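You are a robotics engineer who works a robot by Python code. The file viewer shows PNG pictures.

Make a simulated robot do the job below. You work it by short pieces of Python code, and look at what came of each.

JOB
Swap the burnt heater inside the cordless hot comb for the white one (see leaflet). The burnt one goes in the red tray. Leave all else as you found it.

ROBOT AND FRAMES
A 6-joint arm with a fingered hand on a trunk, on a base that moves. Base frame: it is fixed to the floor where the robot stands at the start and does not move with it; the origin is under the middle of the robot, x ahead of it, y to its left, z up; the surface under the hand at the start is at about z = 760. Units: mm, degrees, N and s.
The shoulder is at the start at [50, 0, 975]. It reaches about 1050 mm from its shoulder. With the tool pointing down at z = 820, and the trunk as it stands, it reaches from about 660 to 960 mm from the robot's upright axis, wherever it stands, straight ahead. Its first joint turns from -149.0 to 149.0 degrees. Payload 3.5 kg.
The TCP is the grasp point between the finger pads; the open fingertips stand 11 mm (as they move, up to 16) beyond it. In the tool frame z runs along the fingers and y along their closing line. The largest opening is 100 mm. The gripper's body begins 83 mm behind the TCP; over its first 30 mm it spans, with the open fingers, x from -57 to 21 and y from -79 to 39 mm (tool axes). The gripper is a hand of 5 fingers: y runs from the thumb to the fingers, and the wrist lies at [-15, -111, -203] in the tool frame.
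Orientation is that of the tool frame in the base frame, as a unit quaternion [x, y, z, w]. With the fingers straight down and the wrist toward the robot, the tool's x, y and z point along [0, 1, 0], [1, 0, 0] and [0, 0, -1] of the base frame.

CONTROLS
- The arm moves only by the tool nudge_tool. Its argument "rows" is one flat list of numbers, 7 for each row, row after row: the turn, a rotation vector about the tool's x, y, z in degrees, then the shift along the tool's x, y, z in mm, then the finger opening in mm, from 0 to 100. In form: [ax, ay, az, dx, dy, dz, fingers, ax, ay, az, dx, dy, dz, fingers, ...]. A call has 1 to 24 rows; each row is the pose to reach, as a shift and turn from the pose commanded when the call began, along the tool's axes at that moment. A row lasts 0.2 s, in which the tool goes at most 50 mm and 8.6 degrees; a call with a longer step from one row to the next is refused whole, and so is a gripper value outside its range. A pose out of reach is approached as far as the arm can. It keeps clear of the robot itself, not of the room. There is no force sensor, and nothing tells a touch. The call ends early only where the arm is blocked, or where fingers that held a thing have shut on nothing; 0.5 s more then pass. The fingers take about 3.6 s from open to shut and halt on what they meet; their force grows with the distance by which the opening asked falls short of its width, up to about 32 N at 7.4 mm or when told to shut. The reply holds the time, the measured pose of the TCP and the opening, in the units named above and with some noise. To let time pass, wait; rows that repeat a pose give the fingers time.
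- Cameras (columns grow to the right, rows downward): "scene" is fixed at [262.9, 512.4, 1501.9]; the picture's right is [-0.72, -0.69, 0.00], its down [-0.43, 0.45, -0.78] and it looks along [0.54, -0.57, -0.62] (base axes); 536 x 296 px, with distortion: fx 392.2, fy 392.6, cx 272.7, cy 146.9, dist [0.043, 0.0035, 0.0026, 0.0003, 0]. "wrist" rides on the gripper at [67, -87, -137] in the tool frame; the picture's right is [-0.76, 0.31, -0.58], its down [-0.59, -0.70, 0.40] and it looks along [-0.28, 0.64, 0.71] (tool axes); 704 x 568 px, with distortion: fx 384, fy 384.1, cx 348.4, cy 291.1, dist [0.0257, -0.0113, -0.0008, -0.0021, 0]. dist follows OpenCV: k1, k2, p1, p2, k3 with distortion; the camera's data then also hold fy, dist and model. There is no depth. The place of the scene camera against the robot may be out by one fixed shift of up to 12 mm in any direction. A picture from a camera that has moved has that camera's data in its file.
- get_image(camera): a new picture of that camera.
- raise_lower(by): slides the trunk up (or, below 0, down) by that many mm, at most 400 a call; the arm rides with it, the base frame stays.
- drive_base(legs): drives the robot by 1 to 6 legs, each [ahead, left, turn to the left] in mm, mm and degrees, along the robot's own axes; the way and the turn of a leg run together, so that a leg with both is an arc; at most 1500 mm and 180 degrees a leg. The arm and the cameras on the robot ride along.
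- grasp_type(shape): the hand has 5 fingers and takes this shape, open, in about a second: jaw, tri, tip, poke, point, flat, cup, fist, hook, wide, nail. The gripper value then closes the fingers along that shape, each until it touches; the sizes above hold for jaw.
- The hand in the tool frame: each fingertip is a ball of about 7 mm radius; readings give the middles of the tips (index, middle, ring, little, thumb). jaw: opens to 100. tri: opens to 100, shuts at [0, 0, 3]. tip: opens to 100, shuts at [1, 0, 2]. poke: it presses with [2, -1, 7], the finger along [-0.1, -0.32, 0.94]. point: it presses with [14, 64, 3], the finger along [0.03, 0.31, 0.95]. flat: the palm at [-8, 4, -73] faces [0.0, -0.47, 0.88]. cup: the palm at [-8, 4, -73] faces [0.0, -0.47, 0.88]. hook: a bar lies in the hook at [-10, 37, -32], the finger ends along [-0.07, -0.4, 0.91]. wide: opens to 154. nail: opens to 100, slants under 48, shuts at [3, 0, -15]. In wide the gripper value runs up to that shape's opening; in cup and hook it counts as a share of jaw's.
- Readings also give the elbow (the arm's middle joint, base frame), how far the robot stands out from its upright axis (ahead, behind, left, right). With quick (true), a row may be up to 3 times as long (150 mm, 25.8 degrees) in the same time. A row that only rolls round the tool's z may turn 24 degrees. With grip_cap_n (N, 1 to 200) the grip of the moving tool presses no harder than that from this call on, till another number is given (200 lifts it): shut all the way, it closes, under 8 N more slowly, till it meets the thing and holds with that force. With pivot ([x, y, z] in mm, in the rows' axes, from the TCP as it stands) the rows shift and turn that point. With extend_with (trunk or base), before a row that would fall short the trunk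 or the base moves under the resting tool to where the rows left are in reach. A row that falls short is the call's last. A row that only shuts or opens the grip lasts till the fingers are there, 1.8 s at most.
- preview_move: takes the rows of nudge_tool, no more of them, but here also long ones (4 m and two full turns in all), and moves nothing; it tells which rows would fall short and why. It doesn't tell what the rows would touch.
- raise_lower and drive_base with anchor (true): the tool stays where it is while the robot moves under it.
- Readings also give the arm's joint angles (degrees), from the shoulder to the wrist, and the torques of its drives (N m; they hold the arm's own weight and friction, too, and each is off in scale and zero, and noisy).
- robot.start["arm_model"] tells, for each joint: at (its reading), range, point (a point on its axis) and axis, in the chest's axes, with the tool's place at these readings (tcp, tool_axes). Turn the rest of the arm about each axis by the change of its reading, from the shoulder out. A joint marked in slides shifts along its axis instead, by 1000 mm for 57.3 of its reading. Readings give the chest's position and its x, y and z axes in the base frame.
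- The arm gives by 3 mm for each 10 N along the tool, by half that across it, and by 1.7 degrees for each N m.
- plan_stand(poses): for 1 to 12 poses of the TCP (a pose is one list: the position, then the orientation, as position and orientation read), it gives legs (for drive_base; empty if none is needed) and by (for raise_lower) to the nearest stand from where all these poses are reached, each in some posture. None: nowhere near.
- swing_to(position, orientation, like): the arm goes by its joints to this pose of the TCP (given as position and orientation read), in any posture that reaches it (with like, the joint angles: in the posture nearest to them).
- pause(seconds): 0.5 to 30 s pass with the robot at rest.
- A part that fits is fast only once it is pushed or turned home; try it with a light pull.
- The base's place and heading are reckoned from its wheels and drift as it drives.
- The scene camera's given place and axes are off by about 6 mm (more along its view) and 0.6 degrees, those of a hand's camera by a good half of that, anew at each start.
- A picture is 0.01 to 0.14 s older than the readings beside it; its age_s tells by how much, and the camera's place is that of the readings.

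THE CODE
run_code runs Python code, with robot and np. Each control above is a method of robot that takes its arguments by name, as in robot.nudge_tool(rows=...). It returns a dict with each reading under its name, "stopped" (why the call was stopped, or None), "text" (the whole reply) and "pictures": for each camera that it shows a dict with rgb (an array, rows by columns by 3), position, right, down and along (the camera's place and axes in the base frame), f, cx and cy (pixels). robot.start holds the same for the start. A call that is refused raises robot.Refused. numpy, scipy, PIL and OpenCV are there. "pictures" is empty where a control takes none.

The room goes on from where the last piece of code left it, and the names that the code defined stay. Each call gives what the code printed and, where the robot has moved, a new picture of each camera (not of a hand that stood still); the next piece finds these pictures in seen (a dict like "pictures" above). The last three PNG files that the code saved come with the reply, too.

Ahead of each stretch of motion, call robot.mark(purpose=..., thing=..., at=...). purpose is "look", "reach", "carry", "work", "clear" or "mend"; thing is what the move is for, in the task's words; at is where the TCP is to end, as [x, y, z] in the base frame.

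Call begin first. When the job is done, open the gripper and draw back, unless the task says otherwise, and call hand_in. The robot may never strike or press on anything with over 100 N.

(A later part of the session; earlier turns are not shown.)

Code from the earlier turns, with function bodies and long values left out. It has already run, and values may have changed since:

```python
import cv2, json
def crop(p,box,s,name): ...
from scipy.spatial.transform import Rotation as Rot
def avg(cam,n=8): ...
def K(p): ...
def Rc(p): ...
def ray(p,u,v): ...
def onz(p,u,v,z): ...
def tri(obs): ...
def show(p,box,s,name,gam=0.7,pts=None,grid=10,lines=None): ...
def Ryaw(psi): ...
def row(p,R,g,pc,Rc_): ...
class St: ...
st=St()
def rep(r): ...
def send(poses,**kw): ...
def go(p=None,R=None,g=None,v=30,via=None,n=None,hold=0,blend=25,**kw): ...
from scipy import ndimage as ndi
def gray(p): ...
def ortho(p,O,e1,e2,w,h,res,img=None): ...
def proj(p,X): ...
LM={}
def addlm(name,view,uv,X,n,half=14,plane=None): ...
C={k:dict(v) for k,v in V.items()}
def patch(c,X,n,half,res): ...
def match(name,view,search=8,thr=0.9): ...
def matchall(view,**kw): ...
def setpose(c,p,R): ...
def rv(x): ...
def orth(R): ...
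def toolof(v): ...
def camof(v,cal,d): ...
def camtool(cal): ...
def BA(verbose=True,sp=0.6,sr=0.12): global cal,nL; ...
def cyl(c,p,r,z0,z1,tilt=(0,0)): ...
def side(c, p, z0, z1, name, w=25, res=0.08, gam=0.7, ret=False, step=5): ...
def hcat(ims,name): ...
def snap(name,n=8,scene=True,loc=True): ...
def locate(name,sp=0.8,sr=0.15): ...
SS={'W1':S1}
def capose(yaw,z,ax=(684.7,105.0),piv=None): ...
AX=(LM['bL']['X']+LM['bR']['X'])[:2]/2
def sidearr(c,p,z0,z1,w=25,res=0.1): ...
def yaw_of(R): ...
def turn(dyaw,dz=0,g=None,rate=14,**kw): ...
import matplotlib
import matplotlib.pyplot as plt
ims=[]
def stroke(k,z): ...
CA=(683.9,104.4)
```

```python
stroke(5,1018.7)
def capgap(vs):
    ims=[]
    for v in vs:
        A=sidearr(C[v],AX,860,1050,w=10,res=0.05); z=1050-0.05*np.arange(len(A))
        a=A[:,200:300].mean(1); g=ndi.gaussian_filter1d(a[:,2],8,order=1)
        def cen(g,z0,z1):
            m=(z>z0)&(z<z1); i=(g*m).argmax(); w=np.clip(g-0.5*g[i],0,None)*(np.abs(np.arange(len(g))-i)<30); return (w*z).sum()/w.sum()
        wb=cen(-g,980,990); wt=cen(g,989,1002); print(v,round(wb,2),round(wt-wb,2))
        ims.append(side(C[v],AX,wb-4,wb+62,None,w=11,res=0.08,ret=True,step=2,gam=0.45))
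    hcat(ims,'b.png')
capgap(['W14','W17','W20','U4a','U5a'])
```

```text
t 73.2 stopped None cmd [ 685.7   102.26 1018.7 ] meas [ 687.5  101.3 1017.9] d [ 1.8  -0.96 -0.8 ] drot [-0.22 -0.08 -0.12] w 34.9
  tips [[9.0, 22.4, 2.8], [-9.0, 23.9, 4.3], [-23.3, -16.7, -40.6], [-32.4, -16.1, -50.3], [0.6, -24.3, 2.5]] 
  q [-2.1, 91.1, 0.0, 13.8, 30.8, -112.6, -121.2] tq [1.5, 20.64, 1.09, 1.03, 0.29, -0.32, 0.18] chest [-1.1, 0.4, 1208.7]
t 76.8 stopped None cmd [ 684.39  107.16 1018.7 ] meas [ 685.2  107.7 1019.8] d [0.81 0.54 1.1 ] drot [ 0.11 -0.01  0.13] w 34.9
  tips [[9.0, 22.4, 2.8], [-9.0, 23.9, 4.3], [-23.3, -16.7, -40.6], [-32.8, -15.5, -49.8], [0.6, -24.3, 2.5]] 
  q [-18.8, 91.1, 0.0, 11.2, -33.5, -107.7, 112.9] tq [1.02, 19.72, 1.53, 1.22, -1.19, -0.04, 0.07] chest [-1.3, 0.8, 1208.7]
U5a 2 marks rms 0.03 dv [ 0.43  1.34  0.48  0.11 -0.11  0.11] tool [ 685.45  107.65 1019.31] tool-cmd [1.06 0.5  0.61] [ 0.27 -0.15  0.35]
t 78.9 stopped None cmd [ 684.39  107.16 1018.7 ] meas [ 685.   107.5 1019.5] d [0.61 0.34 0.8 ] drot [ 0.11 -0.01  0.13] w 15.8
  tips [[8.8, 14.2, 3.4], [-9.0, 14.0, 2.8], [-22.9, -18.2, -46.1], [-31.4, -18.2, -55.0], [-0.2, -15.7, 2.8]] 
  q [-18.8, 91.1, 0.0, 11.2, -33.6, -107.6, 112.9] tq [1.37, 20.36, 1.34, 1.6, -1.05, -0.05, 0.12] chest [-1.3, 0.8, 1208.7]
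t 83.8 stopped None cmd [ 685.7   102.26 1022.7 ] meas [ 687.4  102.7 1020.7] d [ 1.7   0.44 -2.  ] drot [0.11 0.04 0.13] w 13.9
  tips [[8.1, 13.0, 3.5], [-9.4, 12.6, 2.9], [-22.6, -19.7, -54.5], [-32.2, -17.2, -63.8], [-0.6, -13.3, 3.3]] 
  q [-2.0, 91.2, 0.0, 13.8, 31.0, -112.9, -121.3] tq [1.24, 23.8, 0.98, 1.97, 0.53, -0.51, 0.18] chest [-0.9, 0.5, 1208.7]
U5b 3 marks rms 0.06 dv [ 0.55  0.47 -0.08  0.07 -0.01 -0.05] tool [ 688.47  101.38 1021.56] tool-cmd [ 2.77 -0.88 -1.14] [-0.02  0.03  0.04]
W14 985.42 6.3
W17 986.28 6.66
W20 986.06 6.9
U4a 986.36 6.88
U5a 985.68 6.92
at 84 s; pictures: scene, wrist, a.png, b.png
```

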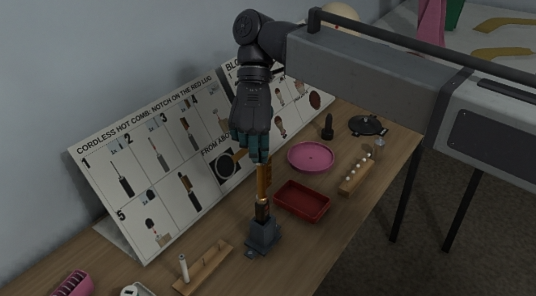

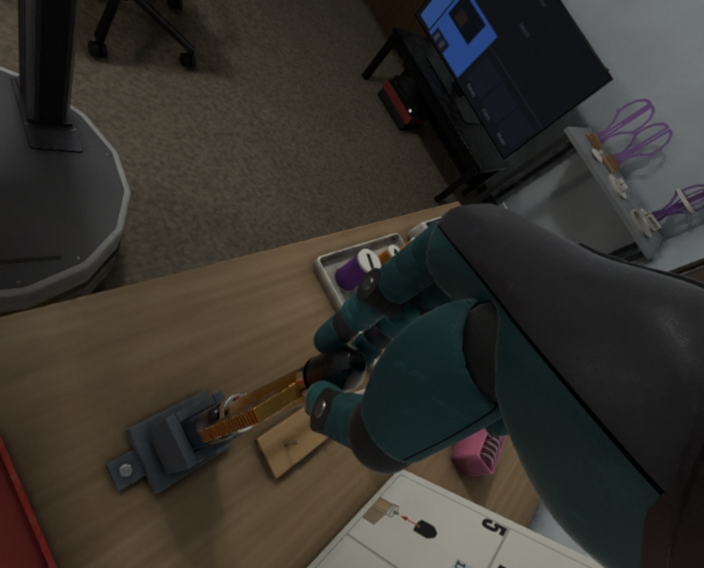

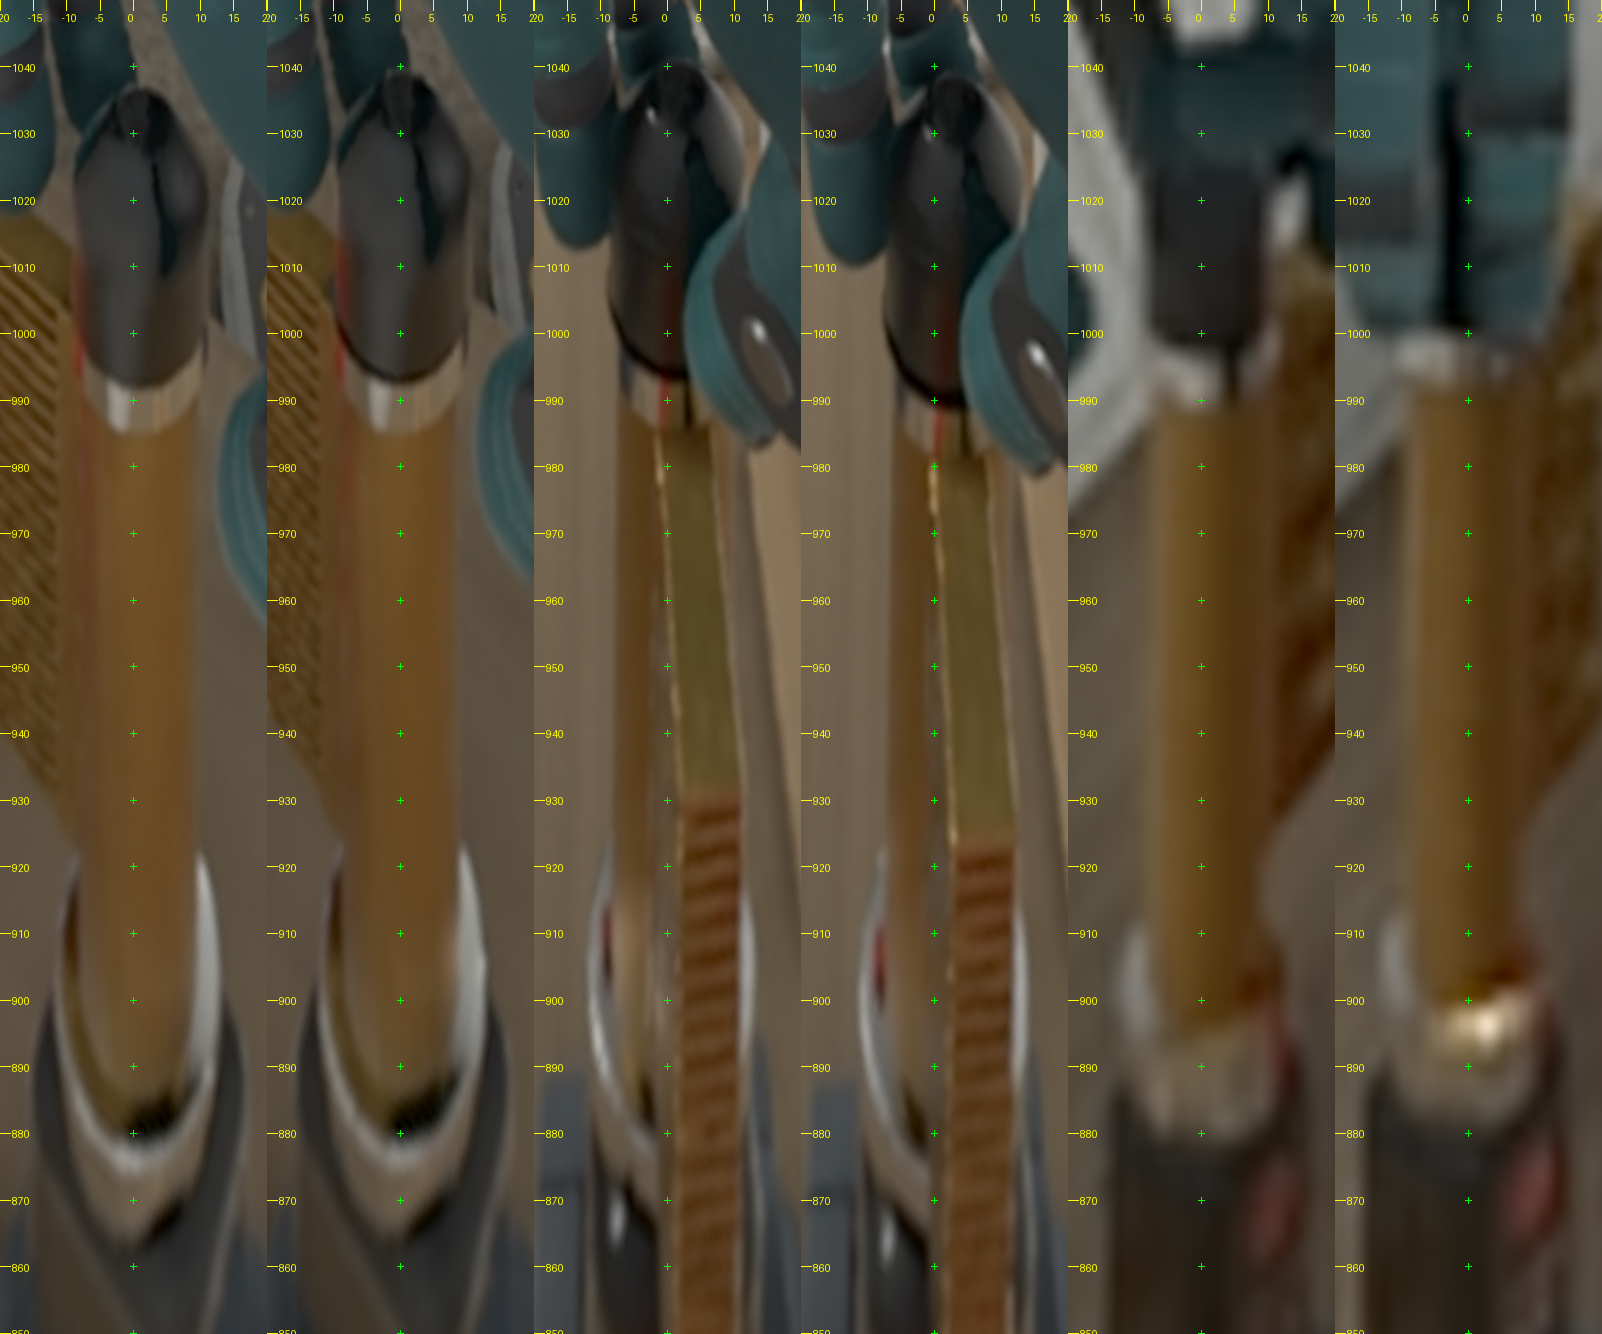

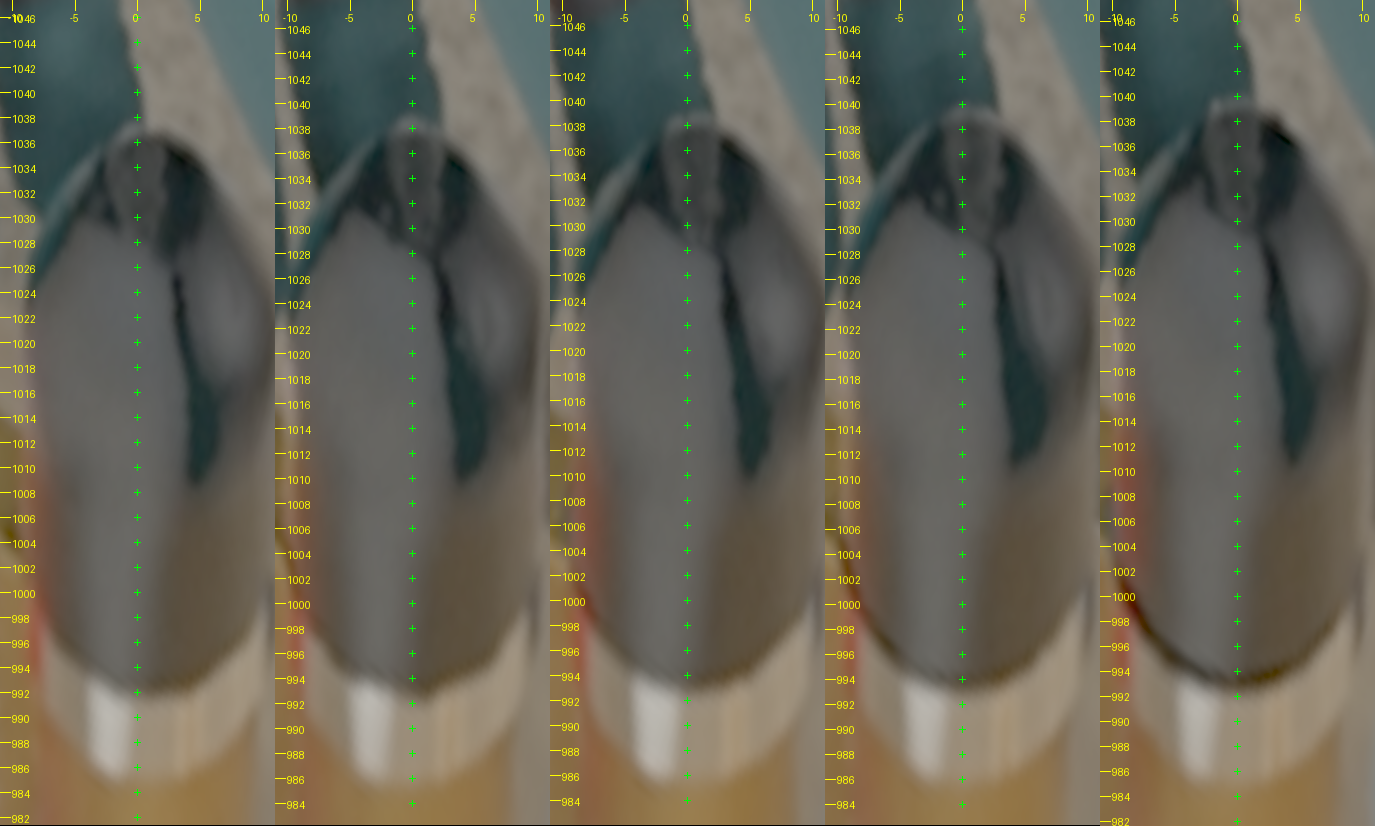

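```python
def hshift(a,b):
    A=sidearr(SS[a],AX,845,925,w=14,res=0.25); B=sidearr(SS[b],AX,837,933,w=20,res=0.25)
    M=cv2.matchTemplate(B,A,cv2.TM_CCOEFF_NORMED); j,i=np.unravel_index(M.argmax(),M.shape)
    return 8-j*0.25,i*0.25-6,round(float(M.max()),2)
for a,b in [('W14','W16'),('W17','W19'),('W20','W22'),('U4a','U4b'),('U5a','U5b'),('U4a','U5a'),('U5a','W13')]: print(a,b,hshift(a,b))
import io,contextlib
def strokes(k0,k1):
    for k in range(k0,k1+1):
        with contextlib.redirect_stdout(io.StringIO()) as f: stroke(k,1018.7+0.45*(k-5))
        h=hshift('U%da'%k,'U%db'%k); tq=st.r['joint torques']
        print(k,h,tq[1],tq[5],st.r['gripper_width'],st.r['fingertips'][4],st.pm)
        if h[0]<1.5 or tq[1]<22.4 or any(l[2]['stopped'] for l in st.log[-4:]) or st.r['gripper_width']<10: break
    return k
k=strokes(6,6)
```

```text
W14 W16 (np.float64(3.75), np.float64(-0.75), 0.85)
W17 W19 (np.float64(1.75), np.float64(-1.75), 0.9)
W20 W22 (np.float64(3.25), np.float64(-1.0), 0.93)
U4a U4b (np.float64(4.75), np.float64(-0.25), 0.88)
U5a U5b (np.float64(3.75), np.float64(-1.25), 0.83)
U4a U5a (np.float64(0.0), np.float64(0.25), 0.99)
U5a W13 (np.float64(0.25), np.float64(-0.25), 0.96)
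6 (np.float64(3.75), np.float64(-0.25), 0.95) 24.56 -0.61 14.9 [0.6, -15.2, 3.4] [ 686.1  100.4 1022.7]
at 96 s; pictures: scene, wrist, a.png
```

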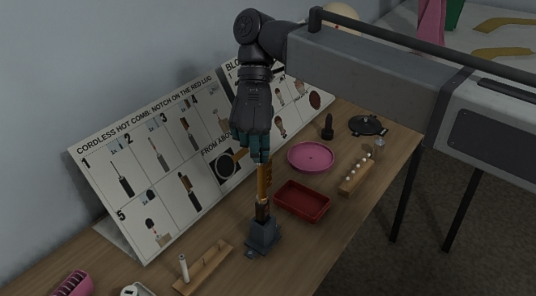

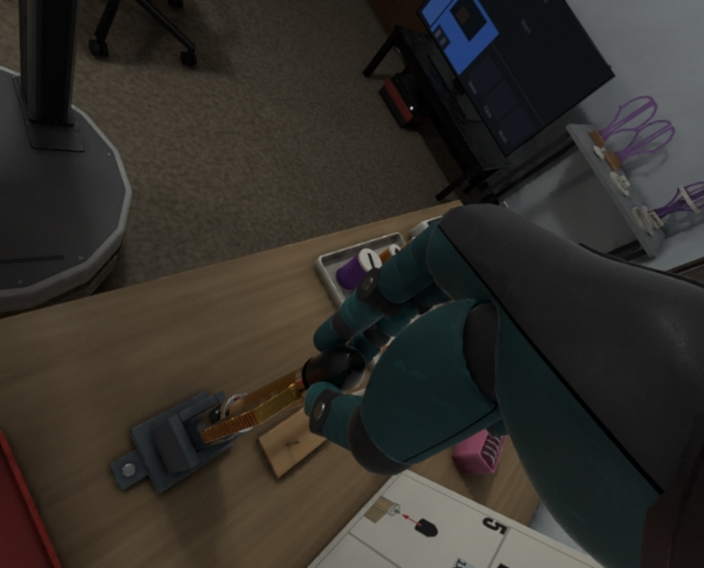

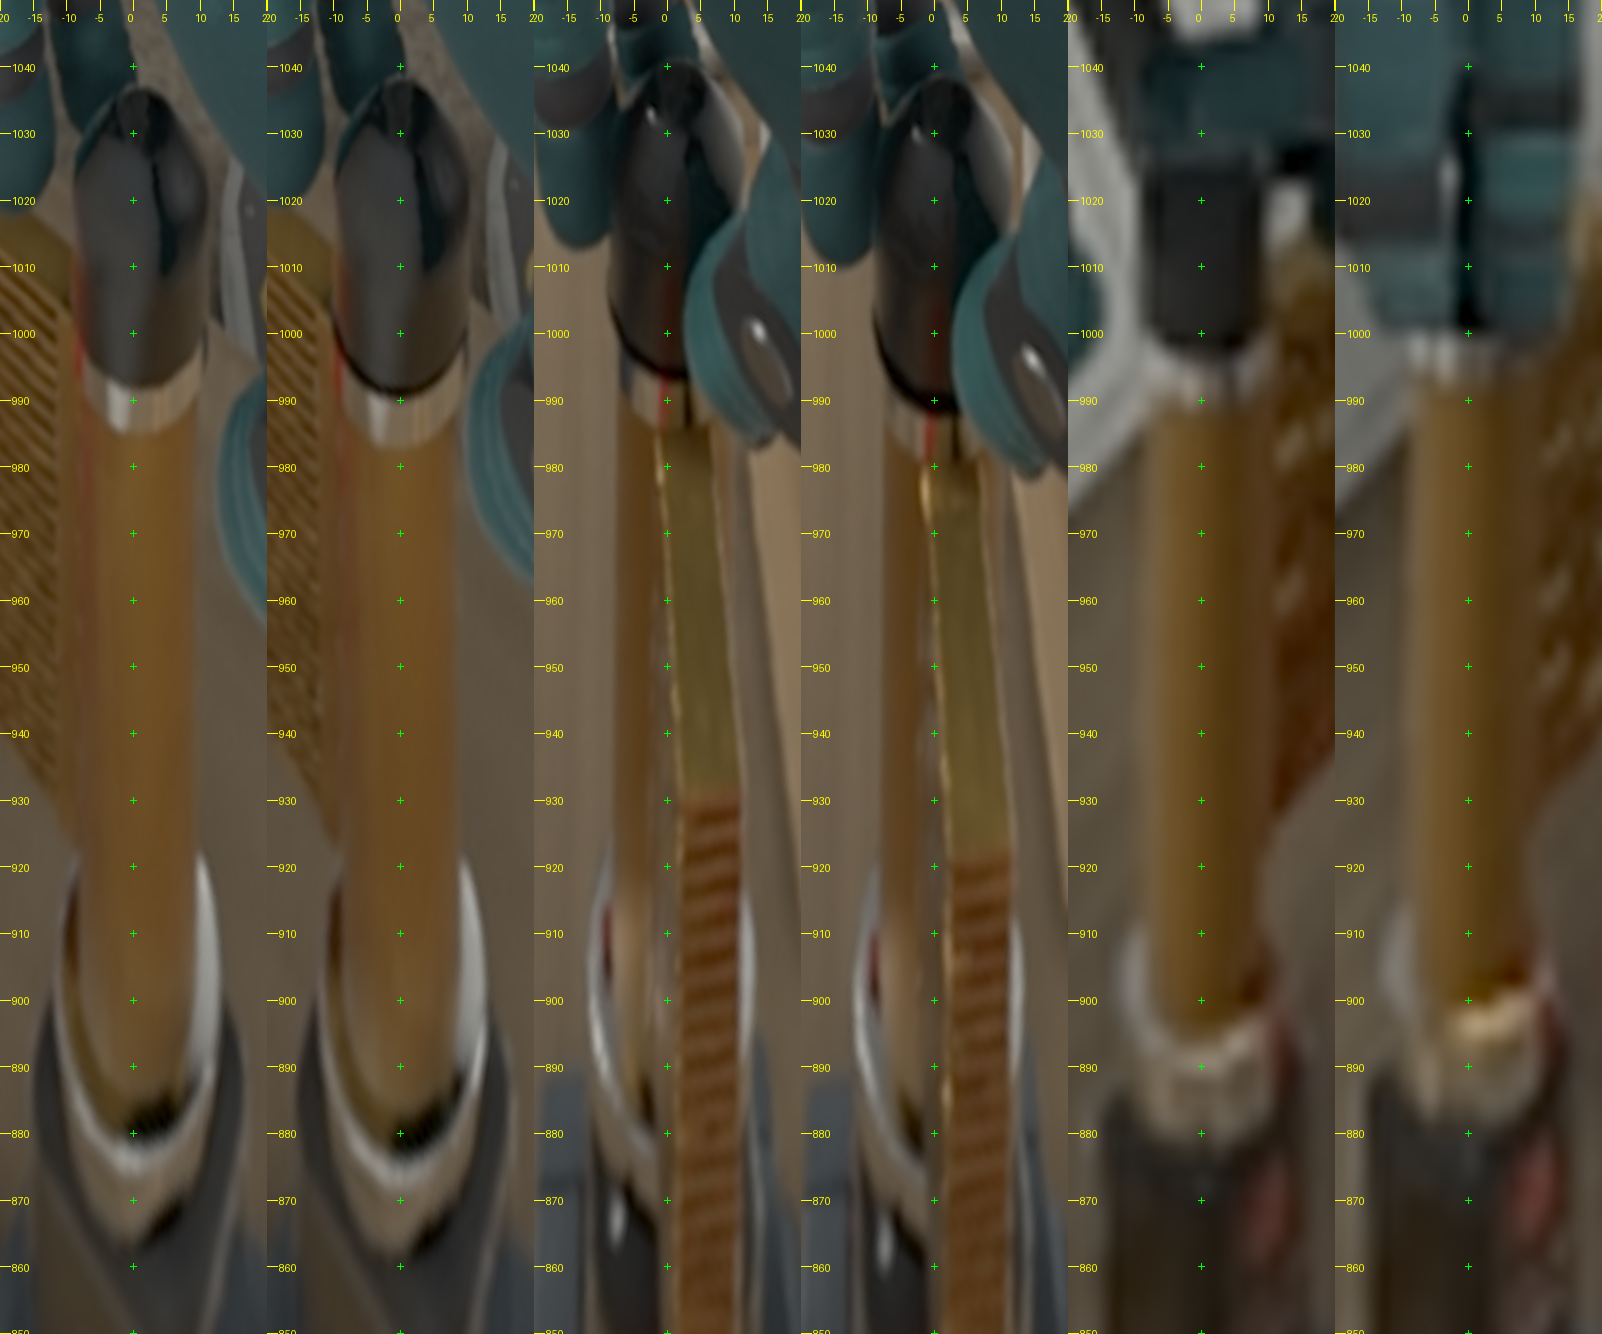

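```python
k=strokes(7,9)
```

```text
7 (np.float64(2.0), np.float64(-0.25), 0.95) 23.34 -0.53 14.4 [-0.7, -13.5, 2.6] [ 685.3  102.8 1022.2]
8 (np.float64(1.0), np.float64(0.0), 0.87) 21.02 -0.48 13.7 [-1.2, -15.0, 2.1] [ 684.9  103.6 1024.3]
at 121 s; pictures: scene, wrist, a.png
```

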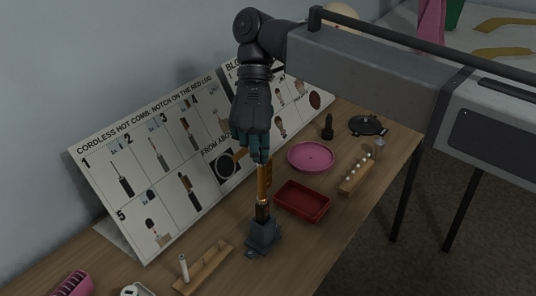

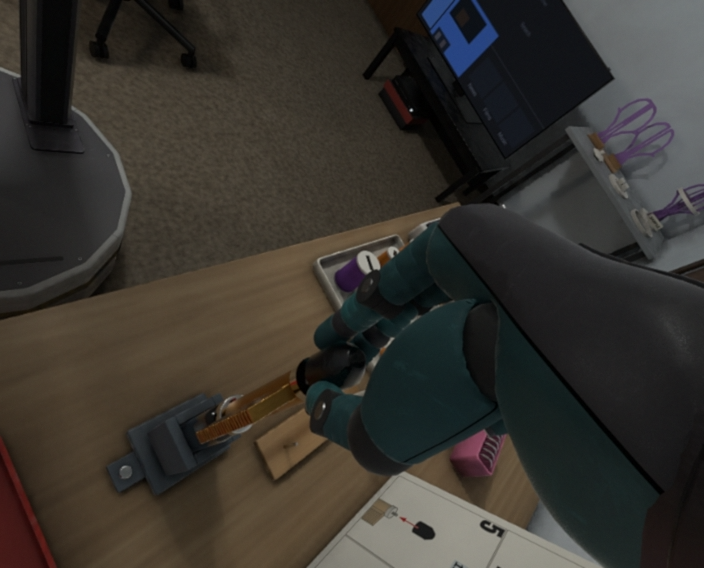

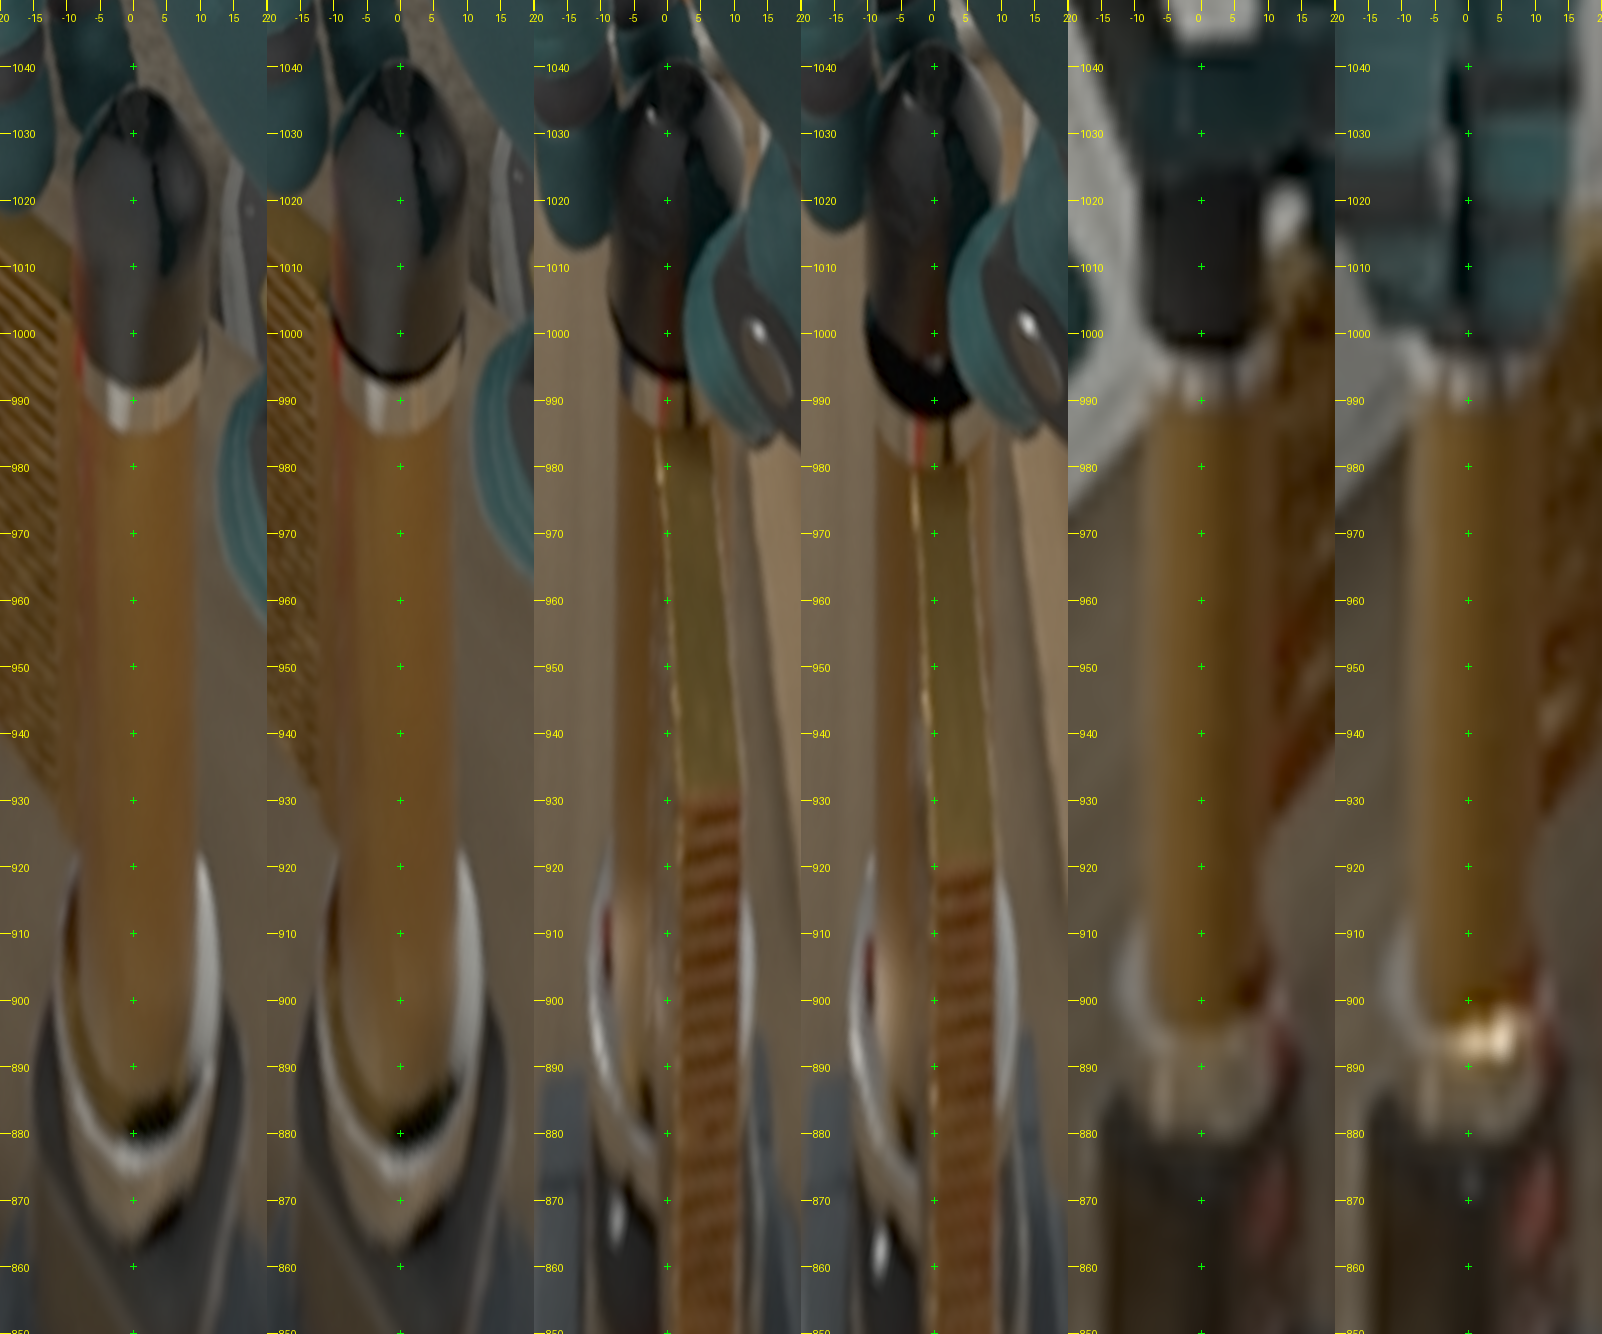

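```python
def path(W,yaws,g=None,v=30,blend=25,rate=8,gs=None,**kw):
    """through the waypoints, rounded; yaws: the yaw at each waypoint"""
    g=st.g if g is None else g
    W=[np.r_[st.p,0]]+[np.r_[w,0] for w in W]; y0=yaw_of(st.R); k=v/rate
    for w,y in zip(W,[y0]+list(yaws)): w[3]=y*k
    pts=[W[0]]
    for i in range(1,len(W)-1):
        a,b,c=W[i-1],W[i],W[i+1]; la,lc=np.linalg.norm(a-b),np.linalg.norm(c-b)
        A=b+(a-b)/la*min(blend,la/2); Cc=b+(c-b)/lc*min(blend,lc/2)
        for t in np.linspace(0,1,12): pts.append((1-t)**2*A+2*t*(1-t)*b+t*t*Cc)
    pts.append(W[-1]); pts=np.array(pts); d=np.diff(pts,axis=0)
    s=np.r_[0,np.cumsum(np.maximum(np.linalg.norm(d[:,:3],axis=1),np.abs(d[:,3]))+1e-9)]
    n=int(min(24,max(3,np.ceil(s[-1]/v+2.5))))
    w=np.minimum(1,np.minimum(np.arange(1,n+1),np.arange(n,0,-1))/3.5); f=np.cumsum(w)/w.sum()
    poses=[]; tilt=st.R@Ryaw(y0).T; tv=Rot.from_matrix(tilt).as_rotvec(); tv1=np.radians(kw.pop('tilt',np.degrees(tv)))
    for x in f:
        q=np.array([np.interp(x*s[-1],s,pts[:,j]) for j in range(4)]); poses.append((q[:3],Rot.from_rotvec(tv+(tv1-tv)*x).as_matrix()@Ryaw(q[3]/k),g))
    return send(poses,**kw)
CAPP=np.array([628.,214.])
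robot.mark(purpose='carry',thing='cap of the hot comb, to the table',at=[628,214,774])
r=path([[685.7,102.3,1052.],[628,214,1045.],[628,214,795.]],[130,45,30],v=32,rate=8)
c=snap('P1')
cp=c['tp']+c['tR']@np.array([0,2,13.5])
hcat([side(x,cp,740,830,None,w=35,res=0.12,ret=True,step=5) for x in (c,SS['P1'])],'a.png'); print(cp)
```

```text
t 121.8 stopped None cmd [628. 214. 795.] meas [ 677.6  119.1 1051.3] d [ 49.6 -94.9 256.3] drot [-0.11  0.06 86.71] w 14.1
  tips [[8.8, 14.7, 4.1], [-9.4, 13.4, 3.2], [-22.6, -18.8, -54.7], [-32.3, -17.3, -63.0], [-0.2, -15.4, 2.5]] 
  q [-2.2, 93.8, 0.0, 12.2, 35.0, -107.5, -107.7] tq [1.38, 19.64, 1.56, 1.9, 0.55, -0.13, 0.01] chest [-1.2, 0.4, 1208.7]
P1 5 marks rms 0.03 dv [ 0.33 -0.27  0.42 -0.   -0.07 -0.06] tool [ 678.1   120.19 1051.18] tool-cmd [ 50.1  -93.81 256.18] [-0.23 -0.   86.57]
[ 677.24  121.94 1037.67]
at 122 s; pictures: scene, wrist, a.png
```

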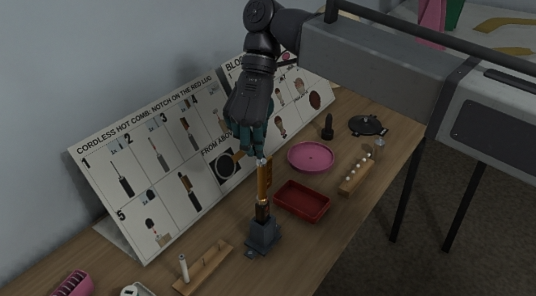

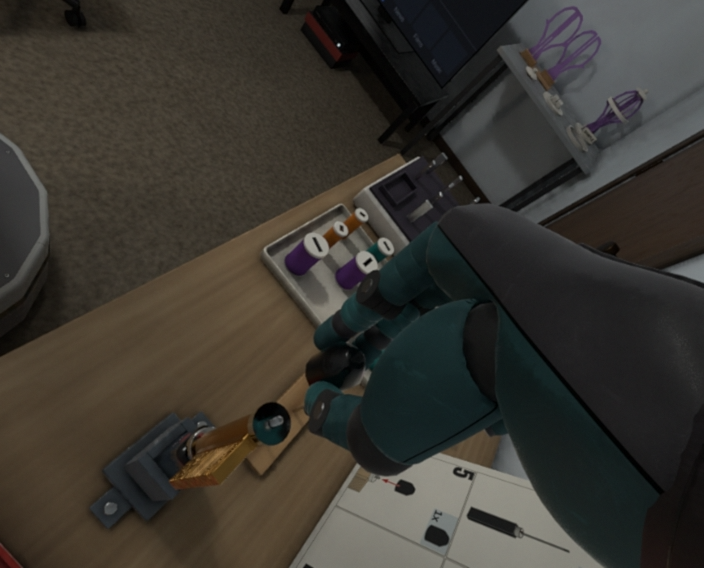

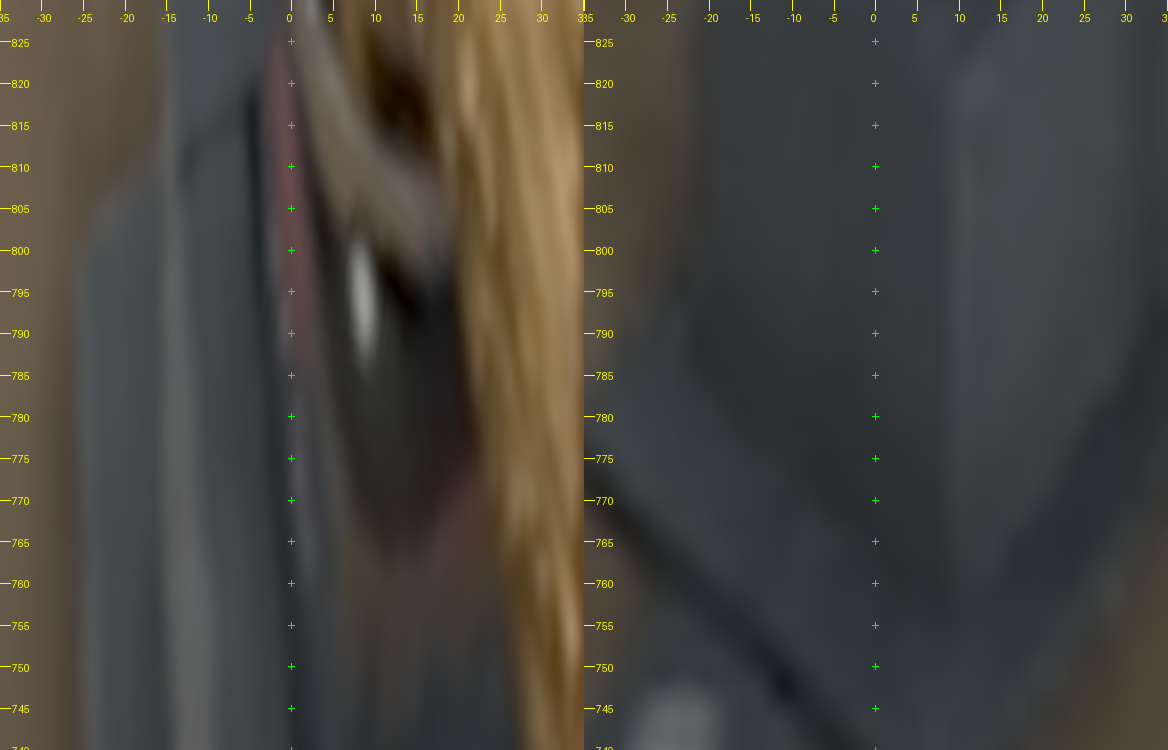

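```python
print(st.r['text'])
hcat([side(x,AX,960,1050,None,w=25,res=0.09,ret=True,step=5) for x in (C['P1'],SS['P1'])],'a.png')
show(C['P1'],(235,390,305,460),12,'b.png',gam=0.5)
```

```text
t: 121.8
position: [677.6, 119.1, 1051.3]
orientation: [-0.231, 0.973, -0.001, 0.0]
gripper_width: 14.1
shape: tri
fingertips: [[8.8, 14.7, 4.1], [-9.4, 13.4, 3.2], [-22.6, -18.8, -54.7], [-32.3, -17.3, -63.0], [-0.2, -15.4, 2.5]]
joint angles: [-2.2, 93.8, 0.0, 12.2, 35.0, -107.5, -107.7]
joint torques: [1.38, 19.64, 1.56, 1.9, 0.55, -0.13, 0.01]
elbow: [640.5, 20.4, 1250.7]
out of reach, approached as far as the arm can: row 4 (row 4: the arm would meet the robot's body; short by 4.0 mm and 3.0 degrees)
joints allow a turn about the tool's z of: [0.0, -10.0]
trunk travel left (down, up): [-705.0, 5.0]
robot x, y, heading: [-1.4, -1.2, -0.2]
stands out: [788.0, 310.0, 310.0, 310.0]
chest position: [-1.2, 0.4, 1208.7]
chest axes: [[1.0, 0.0, 0.0004], [0.0, 1.0, -0.0008], [-0.0004, 0.0008, 1.0]]
at 122 s; pictures: a.png, b.png
```

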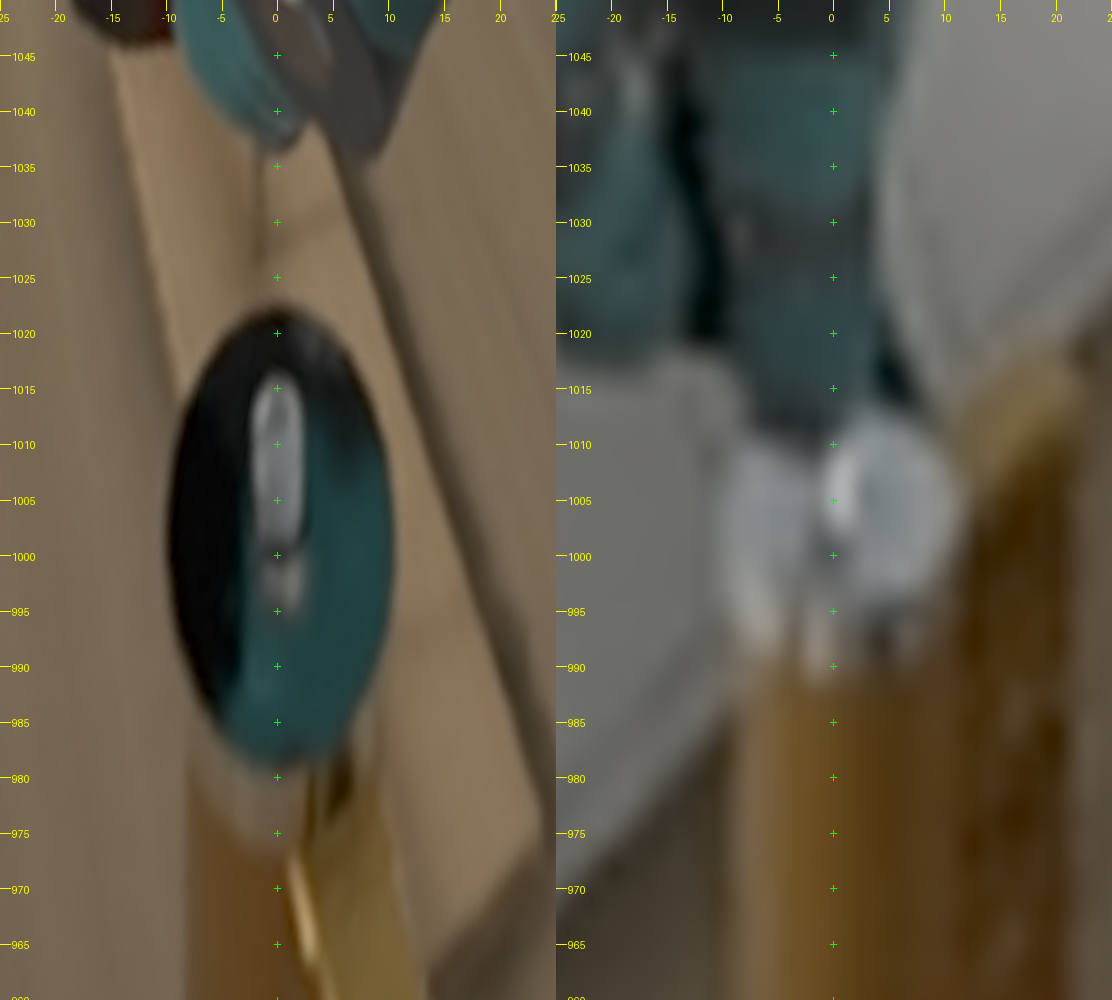

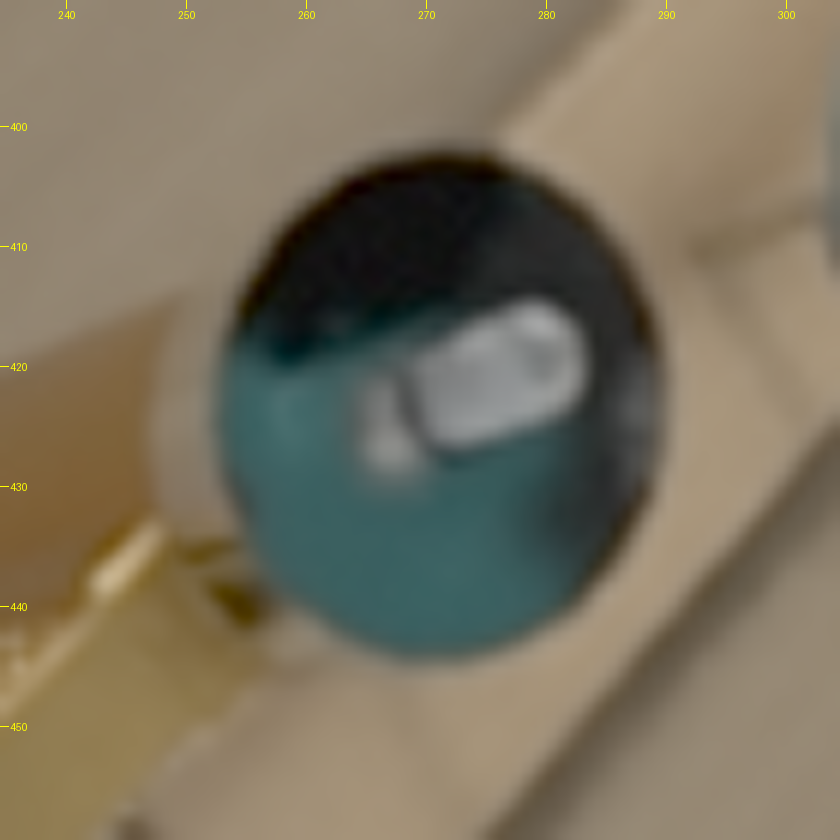

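```python
st.p=np.array([677.2,119.8,1051.8]); st.R=Ryaw(116.65); C['P1']['cmd']=(st.p.copy(),st.R.copy())
def send(poses,**kw):
    rows=[]
    for p,R,g in poses: rows+=row(p,R,g,st.p,st.R)
    rows=[float(x) for x in rows]
    t=robot.preview_move(rows=rows)['text']
    if not t.startswith('every row'): raise RuntimeError(t)
    r=robot.nudge_tool(rows=rows,**kw)
    st.p,st.R,st.g=np.array(poses[-1][0],float),poses[-1][1],poses[-1][2]
    rep(r)
    if r['stopped'] or 'out of reach' in r['text']: print(r['text']); raise RuntimeError('stopped')
    return r
r=path([[640,190,1046.],[628,214,1008.],[628,214,900.],[628,214,795.]],[124,118,55,30],v=32,rate=8)
c=snap('P2')
cp=c['tp']+c['tR']@np.array([0,2,13.5])
hcat([side(x,cp,740,830,None,w=35,res=0.12,ret=True,step=5) for x in (c,SS['P2'])],'a.png'); print(cp)
```

```text
t 125.8 stopped None cmd [628. 214. 795.] meas [626.4 212.7 794.3] d [-1.6 -1.3 -0.7] drot [-0.16 -0.04 -0.  ] w 12.3
  tips [[7.7, 12.9, 4.0], [-9.3, 12.7, 3.7], [-22.6, -18.8, -54.7], [-32.3, -17.3, -63.0], [-0.5, -14.7, 3.0]] 
  q [-16.4, 67.5, 0.0, 4.1, 15.3, -32.3, -24.1] tq [1.44, 16.86, 1.67, -8.92, -0.14, 0.88, 0.06] chest [-0.5, 1.6, 1208.3]
P2 8 marks rms 0.04 dv [-0.27  0.87  0.33  0.04  0.12  0.03] tool [627.02 213.29 794.44] tool-cmd [-0.98 -0.71 -0.56] [-0.28  0.11  0.08]
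[628.73 214.23 780.93]
at 126 s; pictures: scene, wrist, a.png
```

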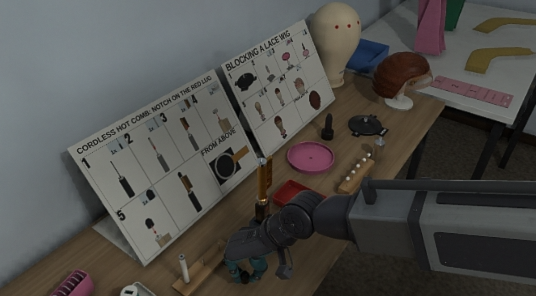

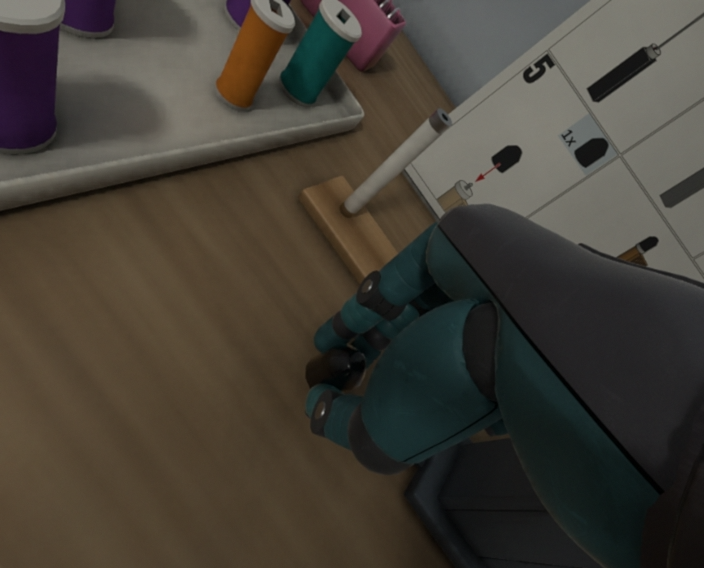

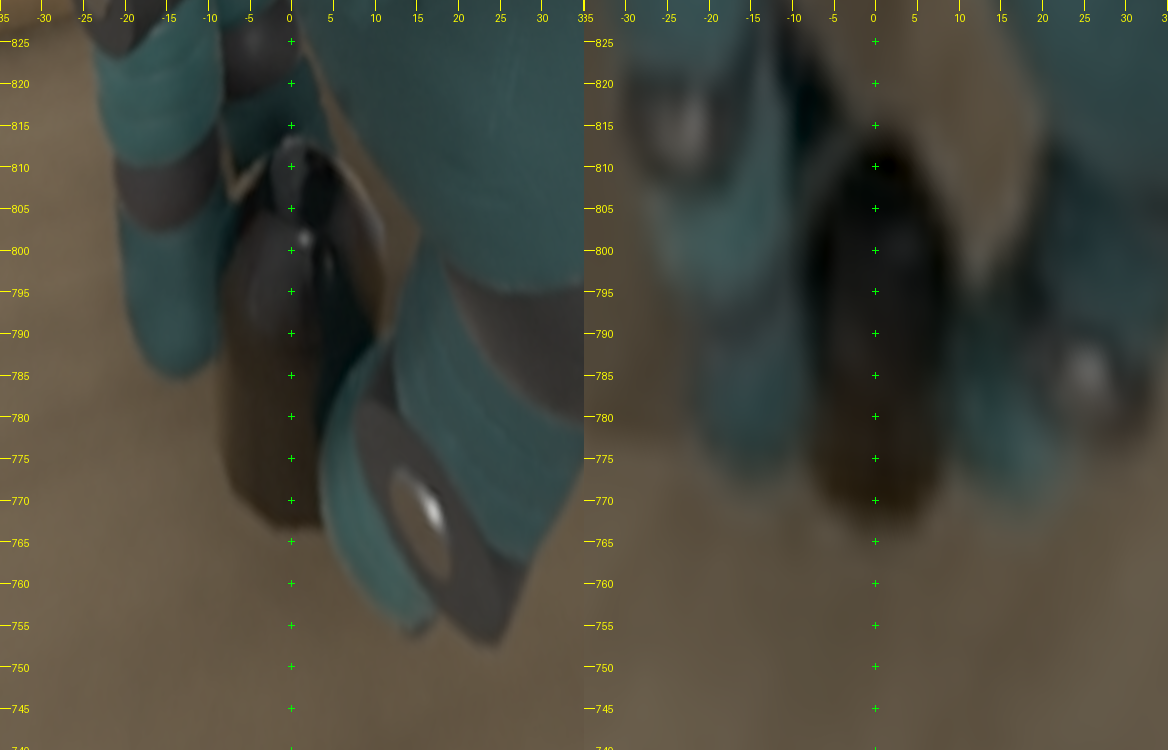

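```python
def sweep(a,b,cx,cy,wx,wy,zs,res=0.5):
    out=[]
    for z in zs:
        O=np.array([cx-wx/2,cy-wy/2,z]); I=[]
        for v in(a,b):
            x=ortho(C[v],O,np.array([1.,0,0]),np.array([0,1.,0]),wx,wy,res); x=cv2.GaussianBlur(x,(0,0),2)-cv2.GaussianBlur(x,(0,0),10); x=x[8:-8,8:-8]; I.append((x-x.mean())/x.std())
        out.append((I[0]*I[1]).mean())
    i=int(np.argmax(out)); return zs[i],round(float(out[i]),2)
zs=np.arange(750,780,0.5)
for b in('W8','W13','W1','P1'): print(b,sweep('P2',b,620,270,90,50,zs),sweep('P2',b,570,230,60,60,zs))
LM['heatTop']['obs']['P2']=np.array([443.,119.])
show(C['P2'],(290,95,470,250),7,'a.png',pts=proj(C['P2'],LM['heatTop']['X']))
```

```text
W8 (np.float64(769.0), 0.18) (np.float64(779.5), 0.06)
W13 (np.float64(759.0), 0.98) (np.float64(758.5), 0.98)
W1 (np.float64(762.0), 0.25) (np.float64(776.5), 0.1)
P1 (np.float64(758.5), 0.98) (np.float64(758.0), 0.97)
at 126 s; pictures: a.png
```

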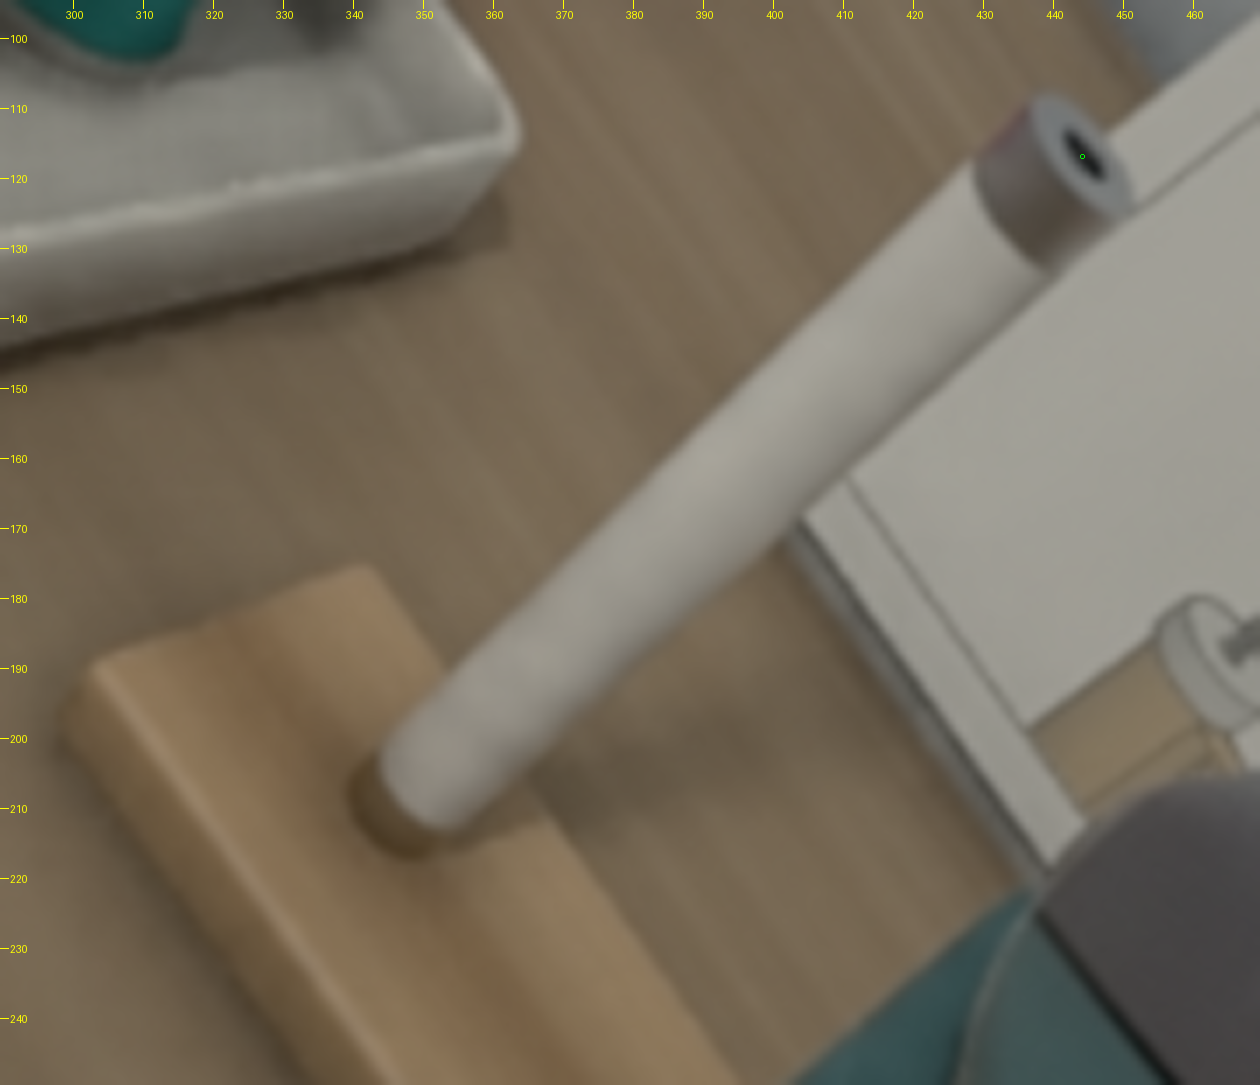

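```python
LM['heatTop']['obs']['P2']=np.array([444.3,116.7])
r=go([628,214,772.8],v=8)
c=snap('P3')
robot.mark(purpose='clear',thing='cap of the hot comb',at=[628,214,820])
r=go(g=34)
c=snap('P4')
hcat([side(x,cp,735,810,None,w=25,res=0.12,ret=True,step=5) for x in (C['P3'],C['P4'],SS['P3'],SS['P4'])],'a.png')
```

```text
t 127.1 stopped None cmd [628.  214.  772.8] meas [627.6 213.9 772.8] d [-0.4 -0.1  0. ] drot [-0.31 -0.08  0.16] w 12.6
  tips [[7.7, 12.9, 4.0], [-8.6, 13.2, 3.1], [-22.6, -18.8, -54.7], [-32.3, -17.3, -63.0], [-0.5, -14.7, 3.0]] 
  q [-16.5, 65.5, 0.0, 4.6, 16.1, -30.3, -25.1] tq [1.58, 15.68, 1.59, -10.07, -0.18, 0.83, 0.1] chest [-0.5, 1.5, 1208.3]
P3 6 marks rms 0.05 dv [-0.32  0.45 -0.16 -0.03 -0.04  0.05] tool [627.12 213.95 772.92] tool-cmd [-0.88 -0.05  0.12] [-0.31  0.06  0.2 ]
t 128.8 stopped None cmd [628.  214.  772.8] meas [627.6 213.9 772.8] d [-0.4 -0.1  0. ] drot [-0.31 -0.08  0.16] w 33.8
  tips [[8.2, 24.5, 4.5], [-9.7, 24.2, 3.9], [-23.1, -17.2, -42.2], [-32.2, -15.7, -49.4], [0.2, -24.6, 3.3]] 
  q [-16.5, 65.5, 0.0, 4.6, 16.1, -30.3, -25.1] tq [1.57, 16.25, 1.52, -10.1, -0.09, 0.93, 0.13] chest [-0.5, 1.5, 1208.3]
P4 6 marks rms 0.04 dv [-0.37  0.45 -0.11 -0.03 -0.05  0.05] tool [627.17 213.95 772.87] tool-cmd [-0.83 -0.05  0.07] [-0.3   0.05  0.19]
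at 129 s; pictures: scene, wrist, a.png
```

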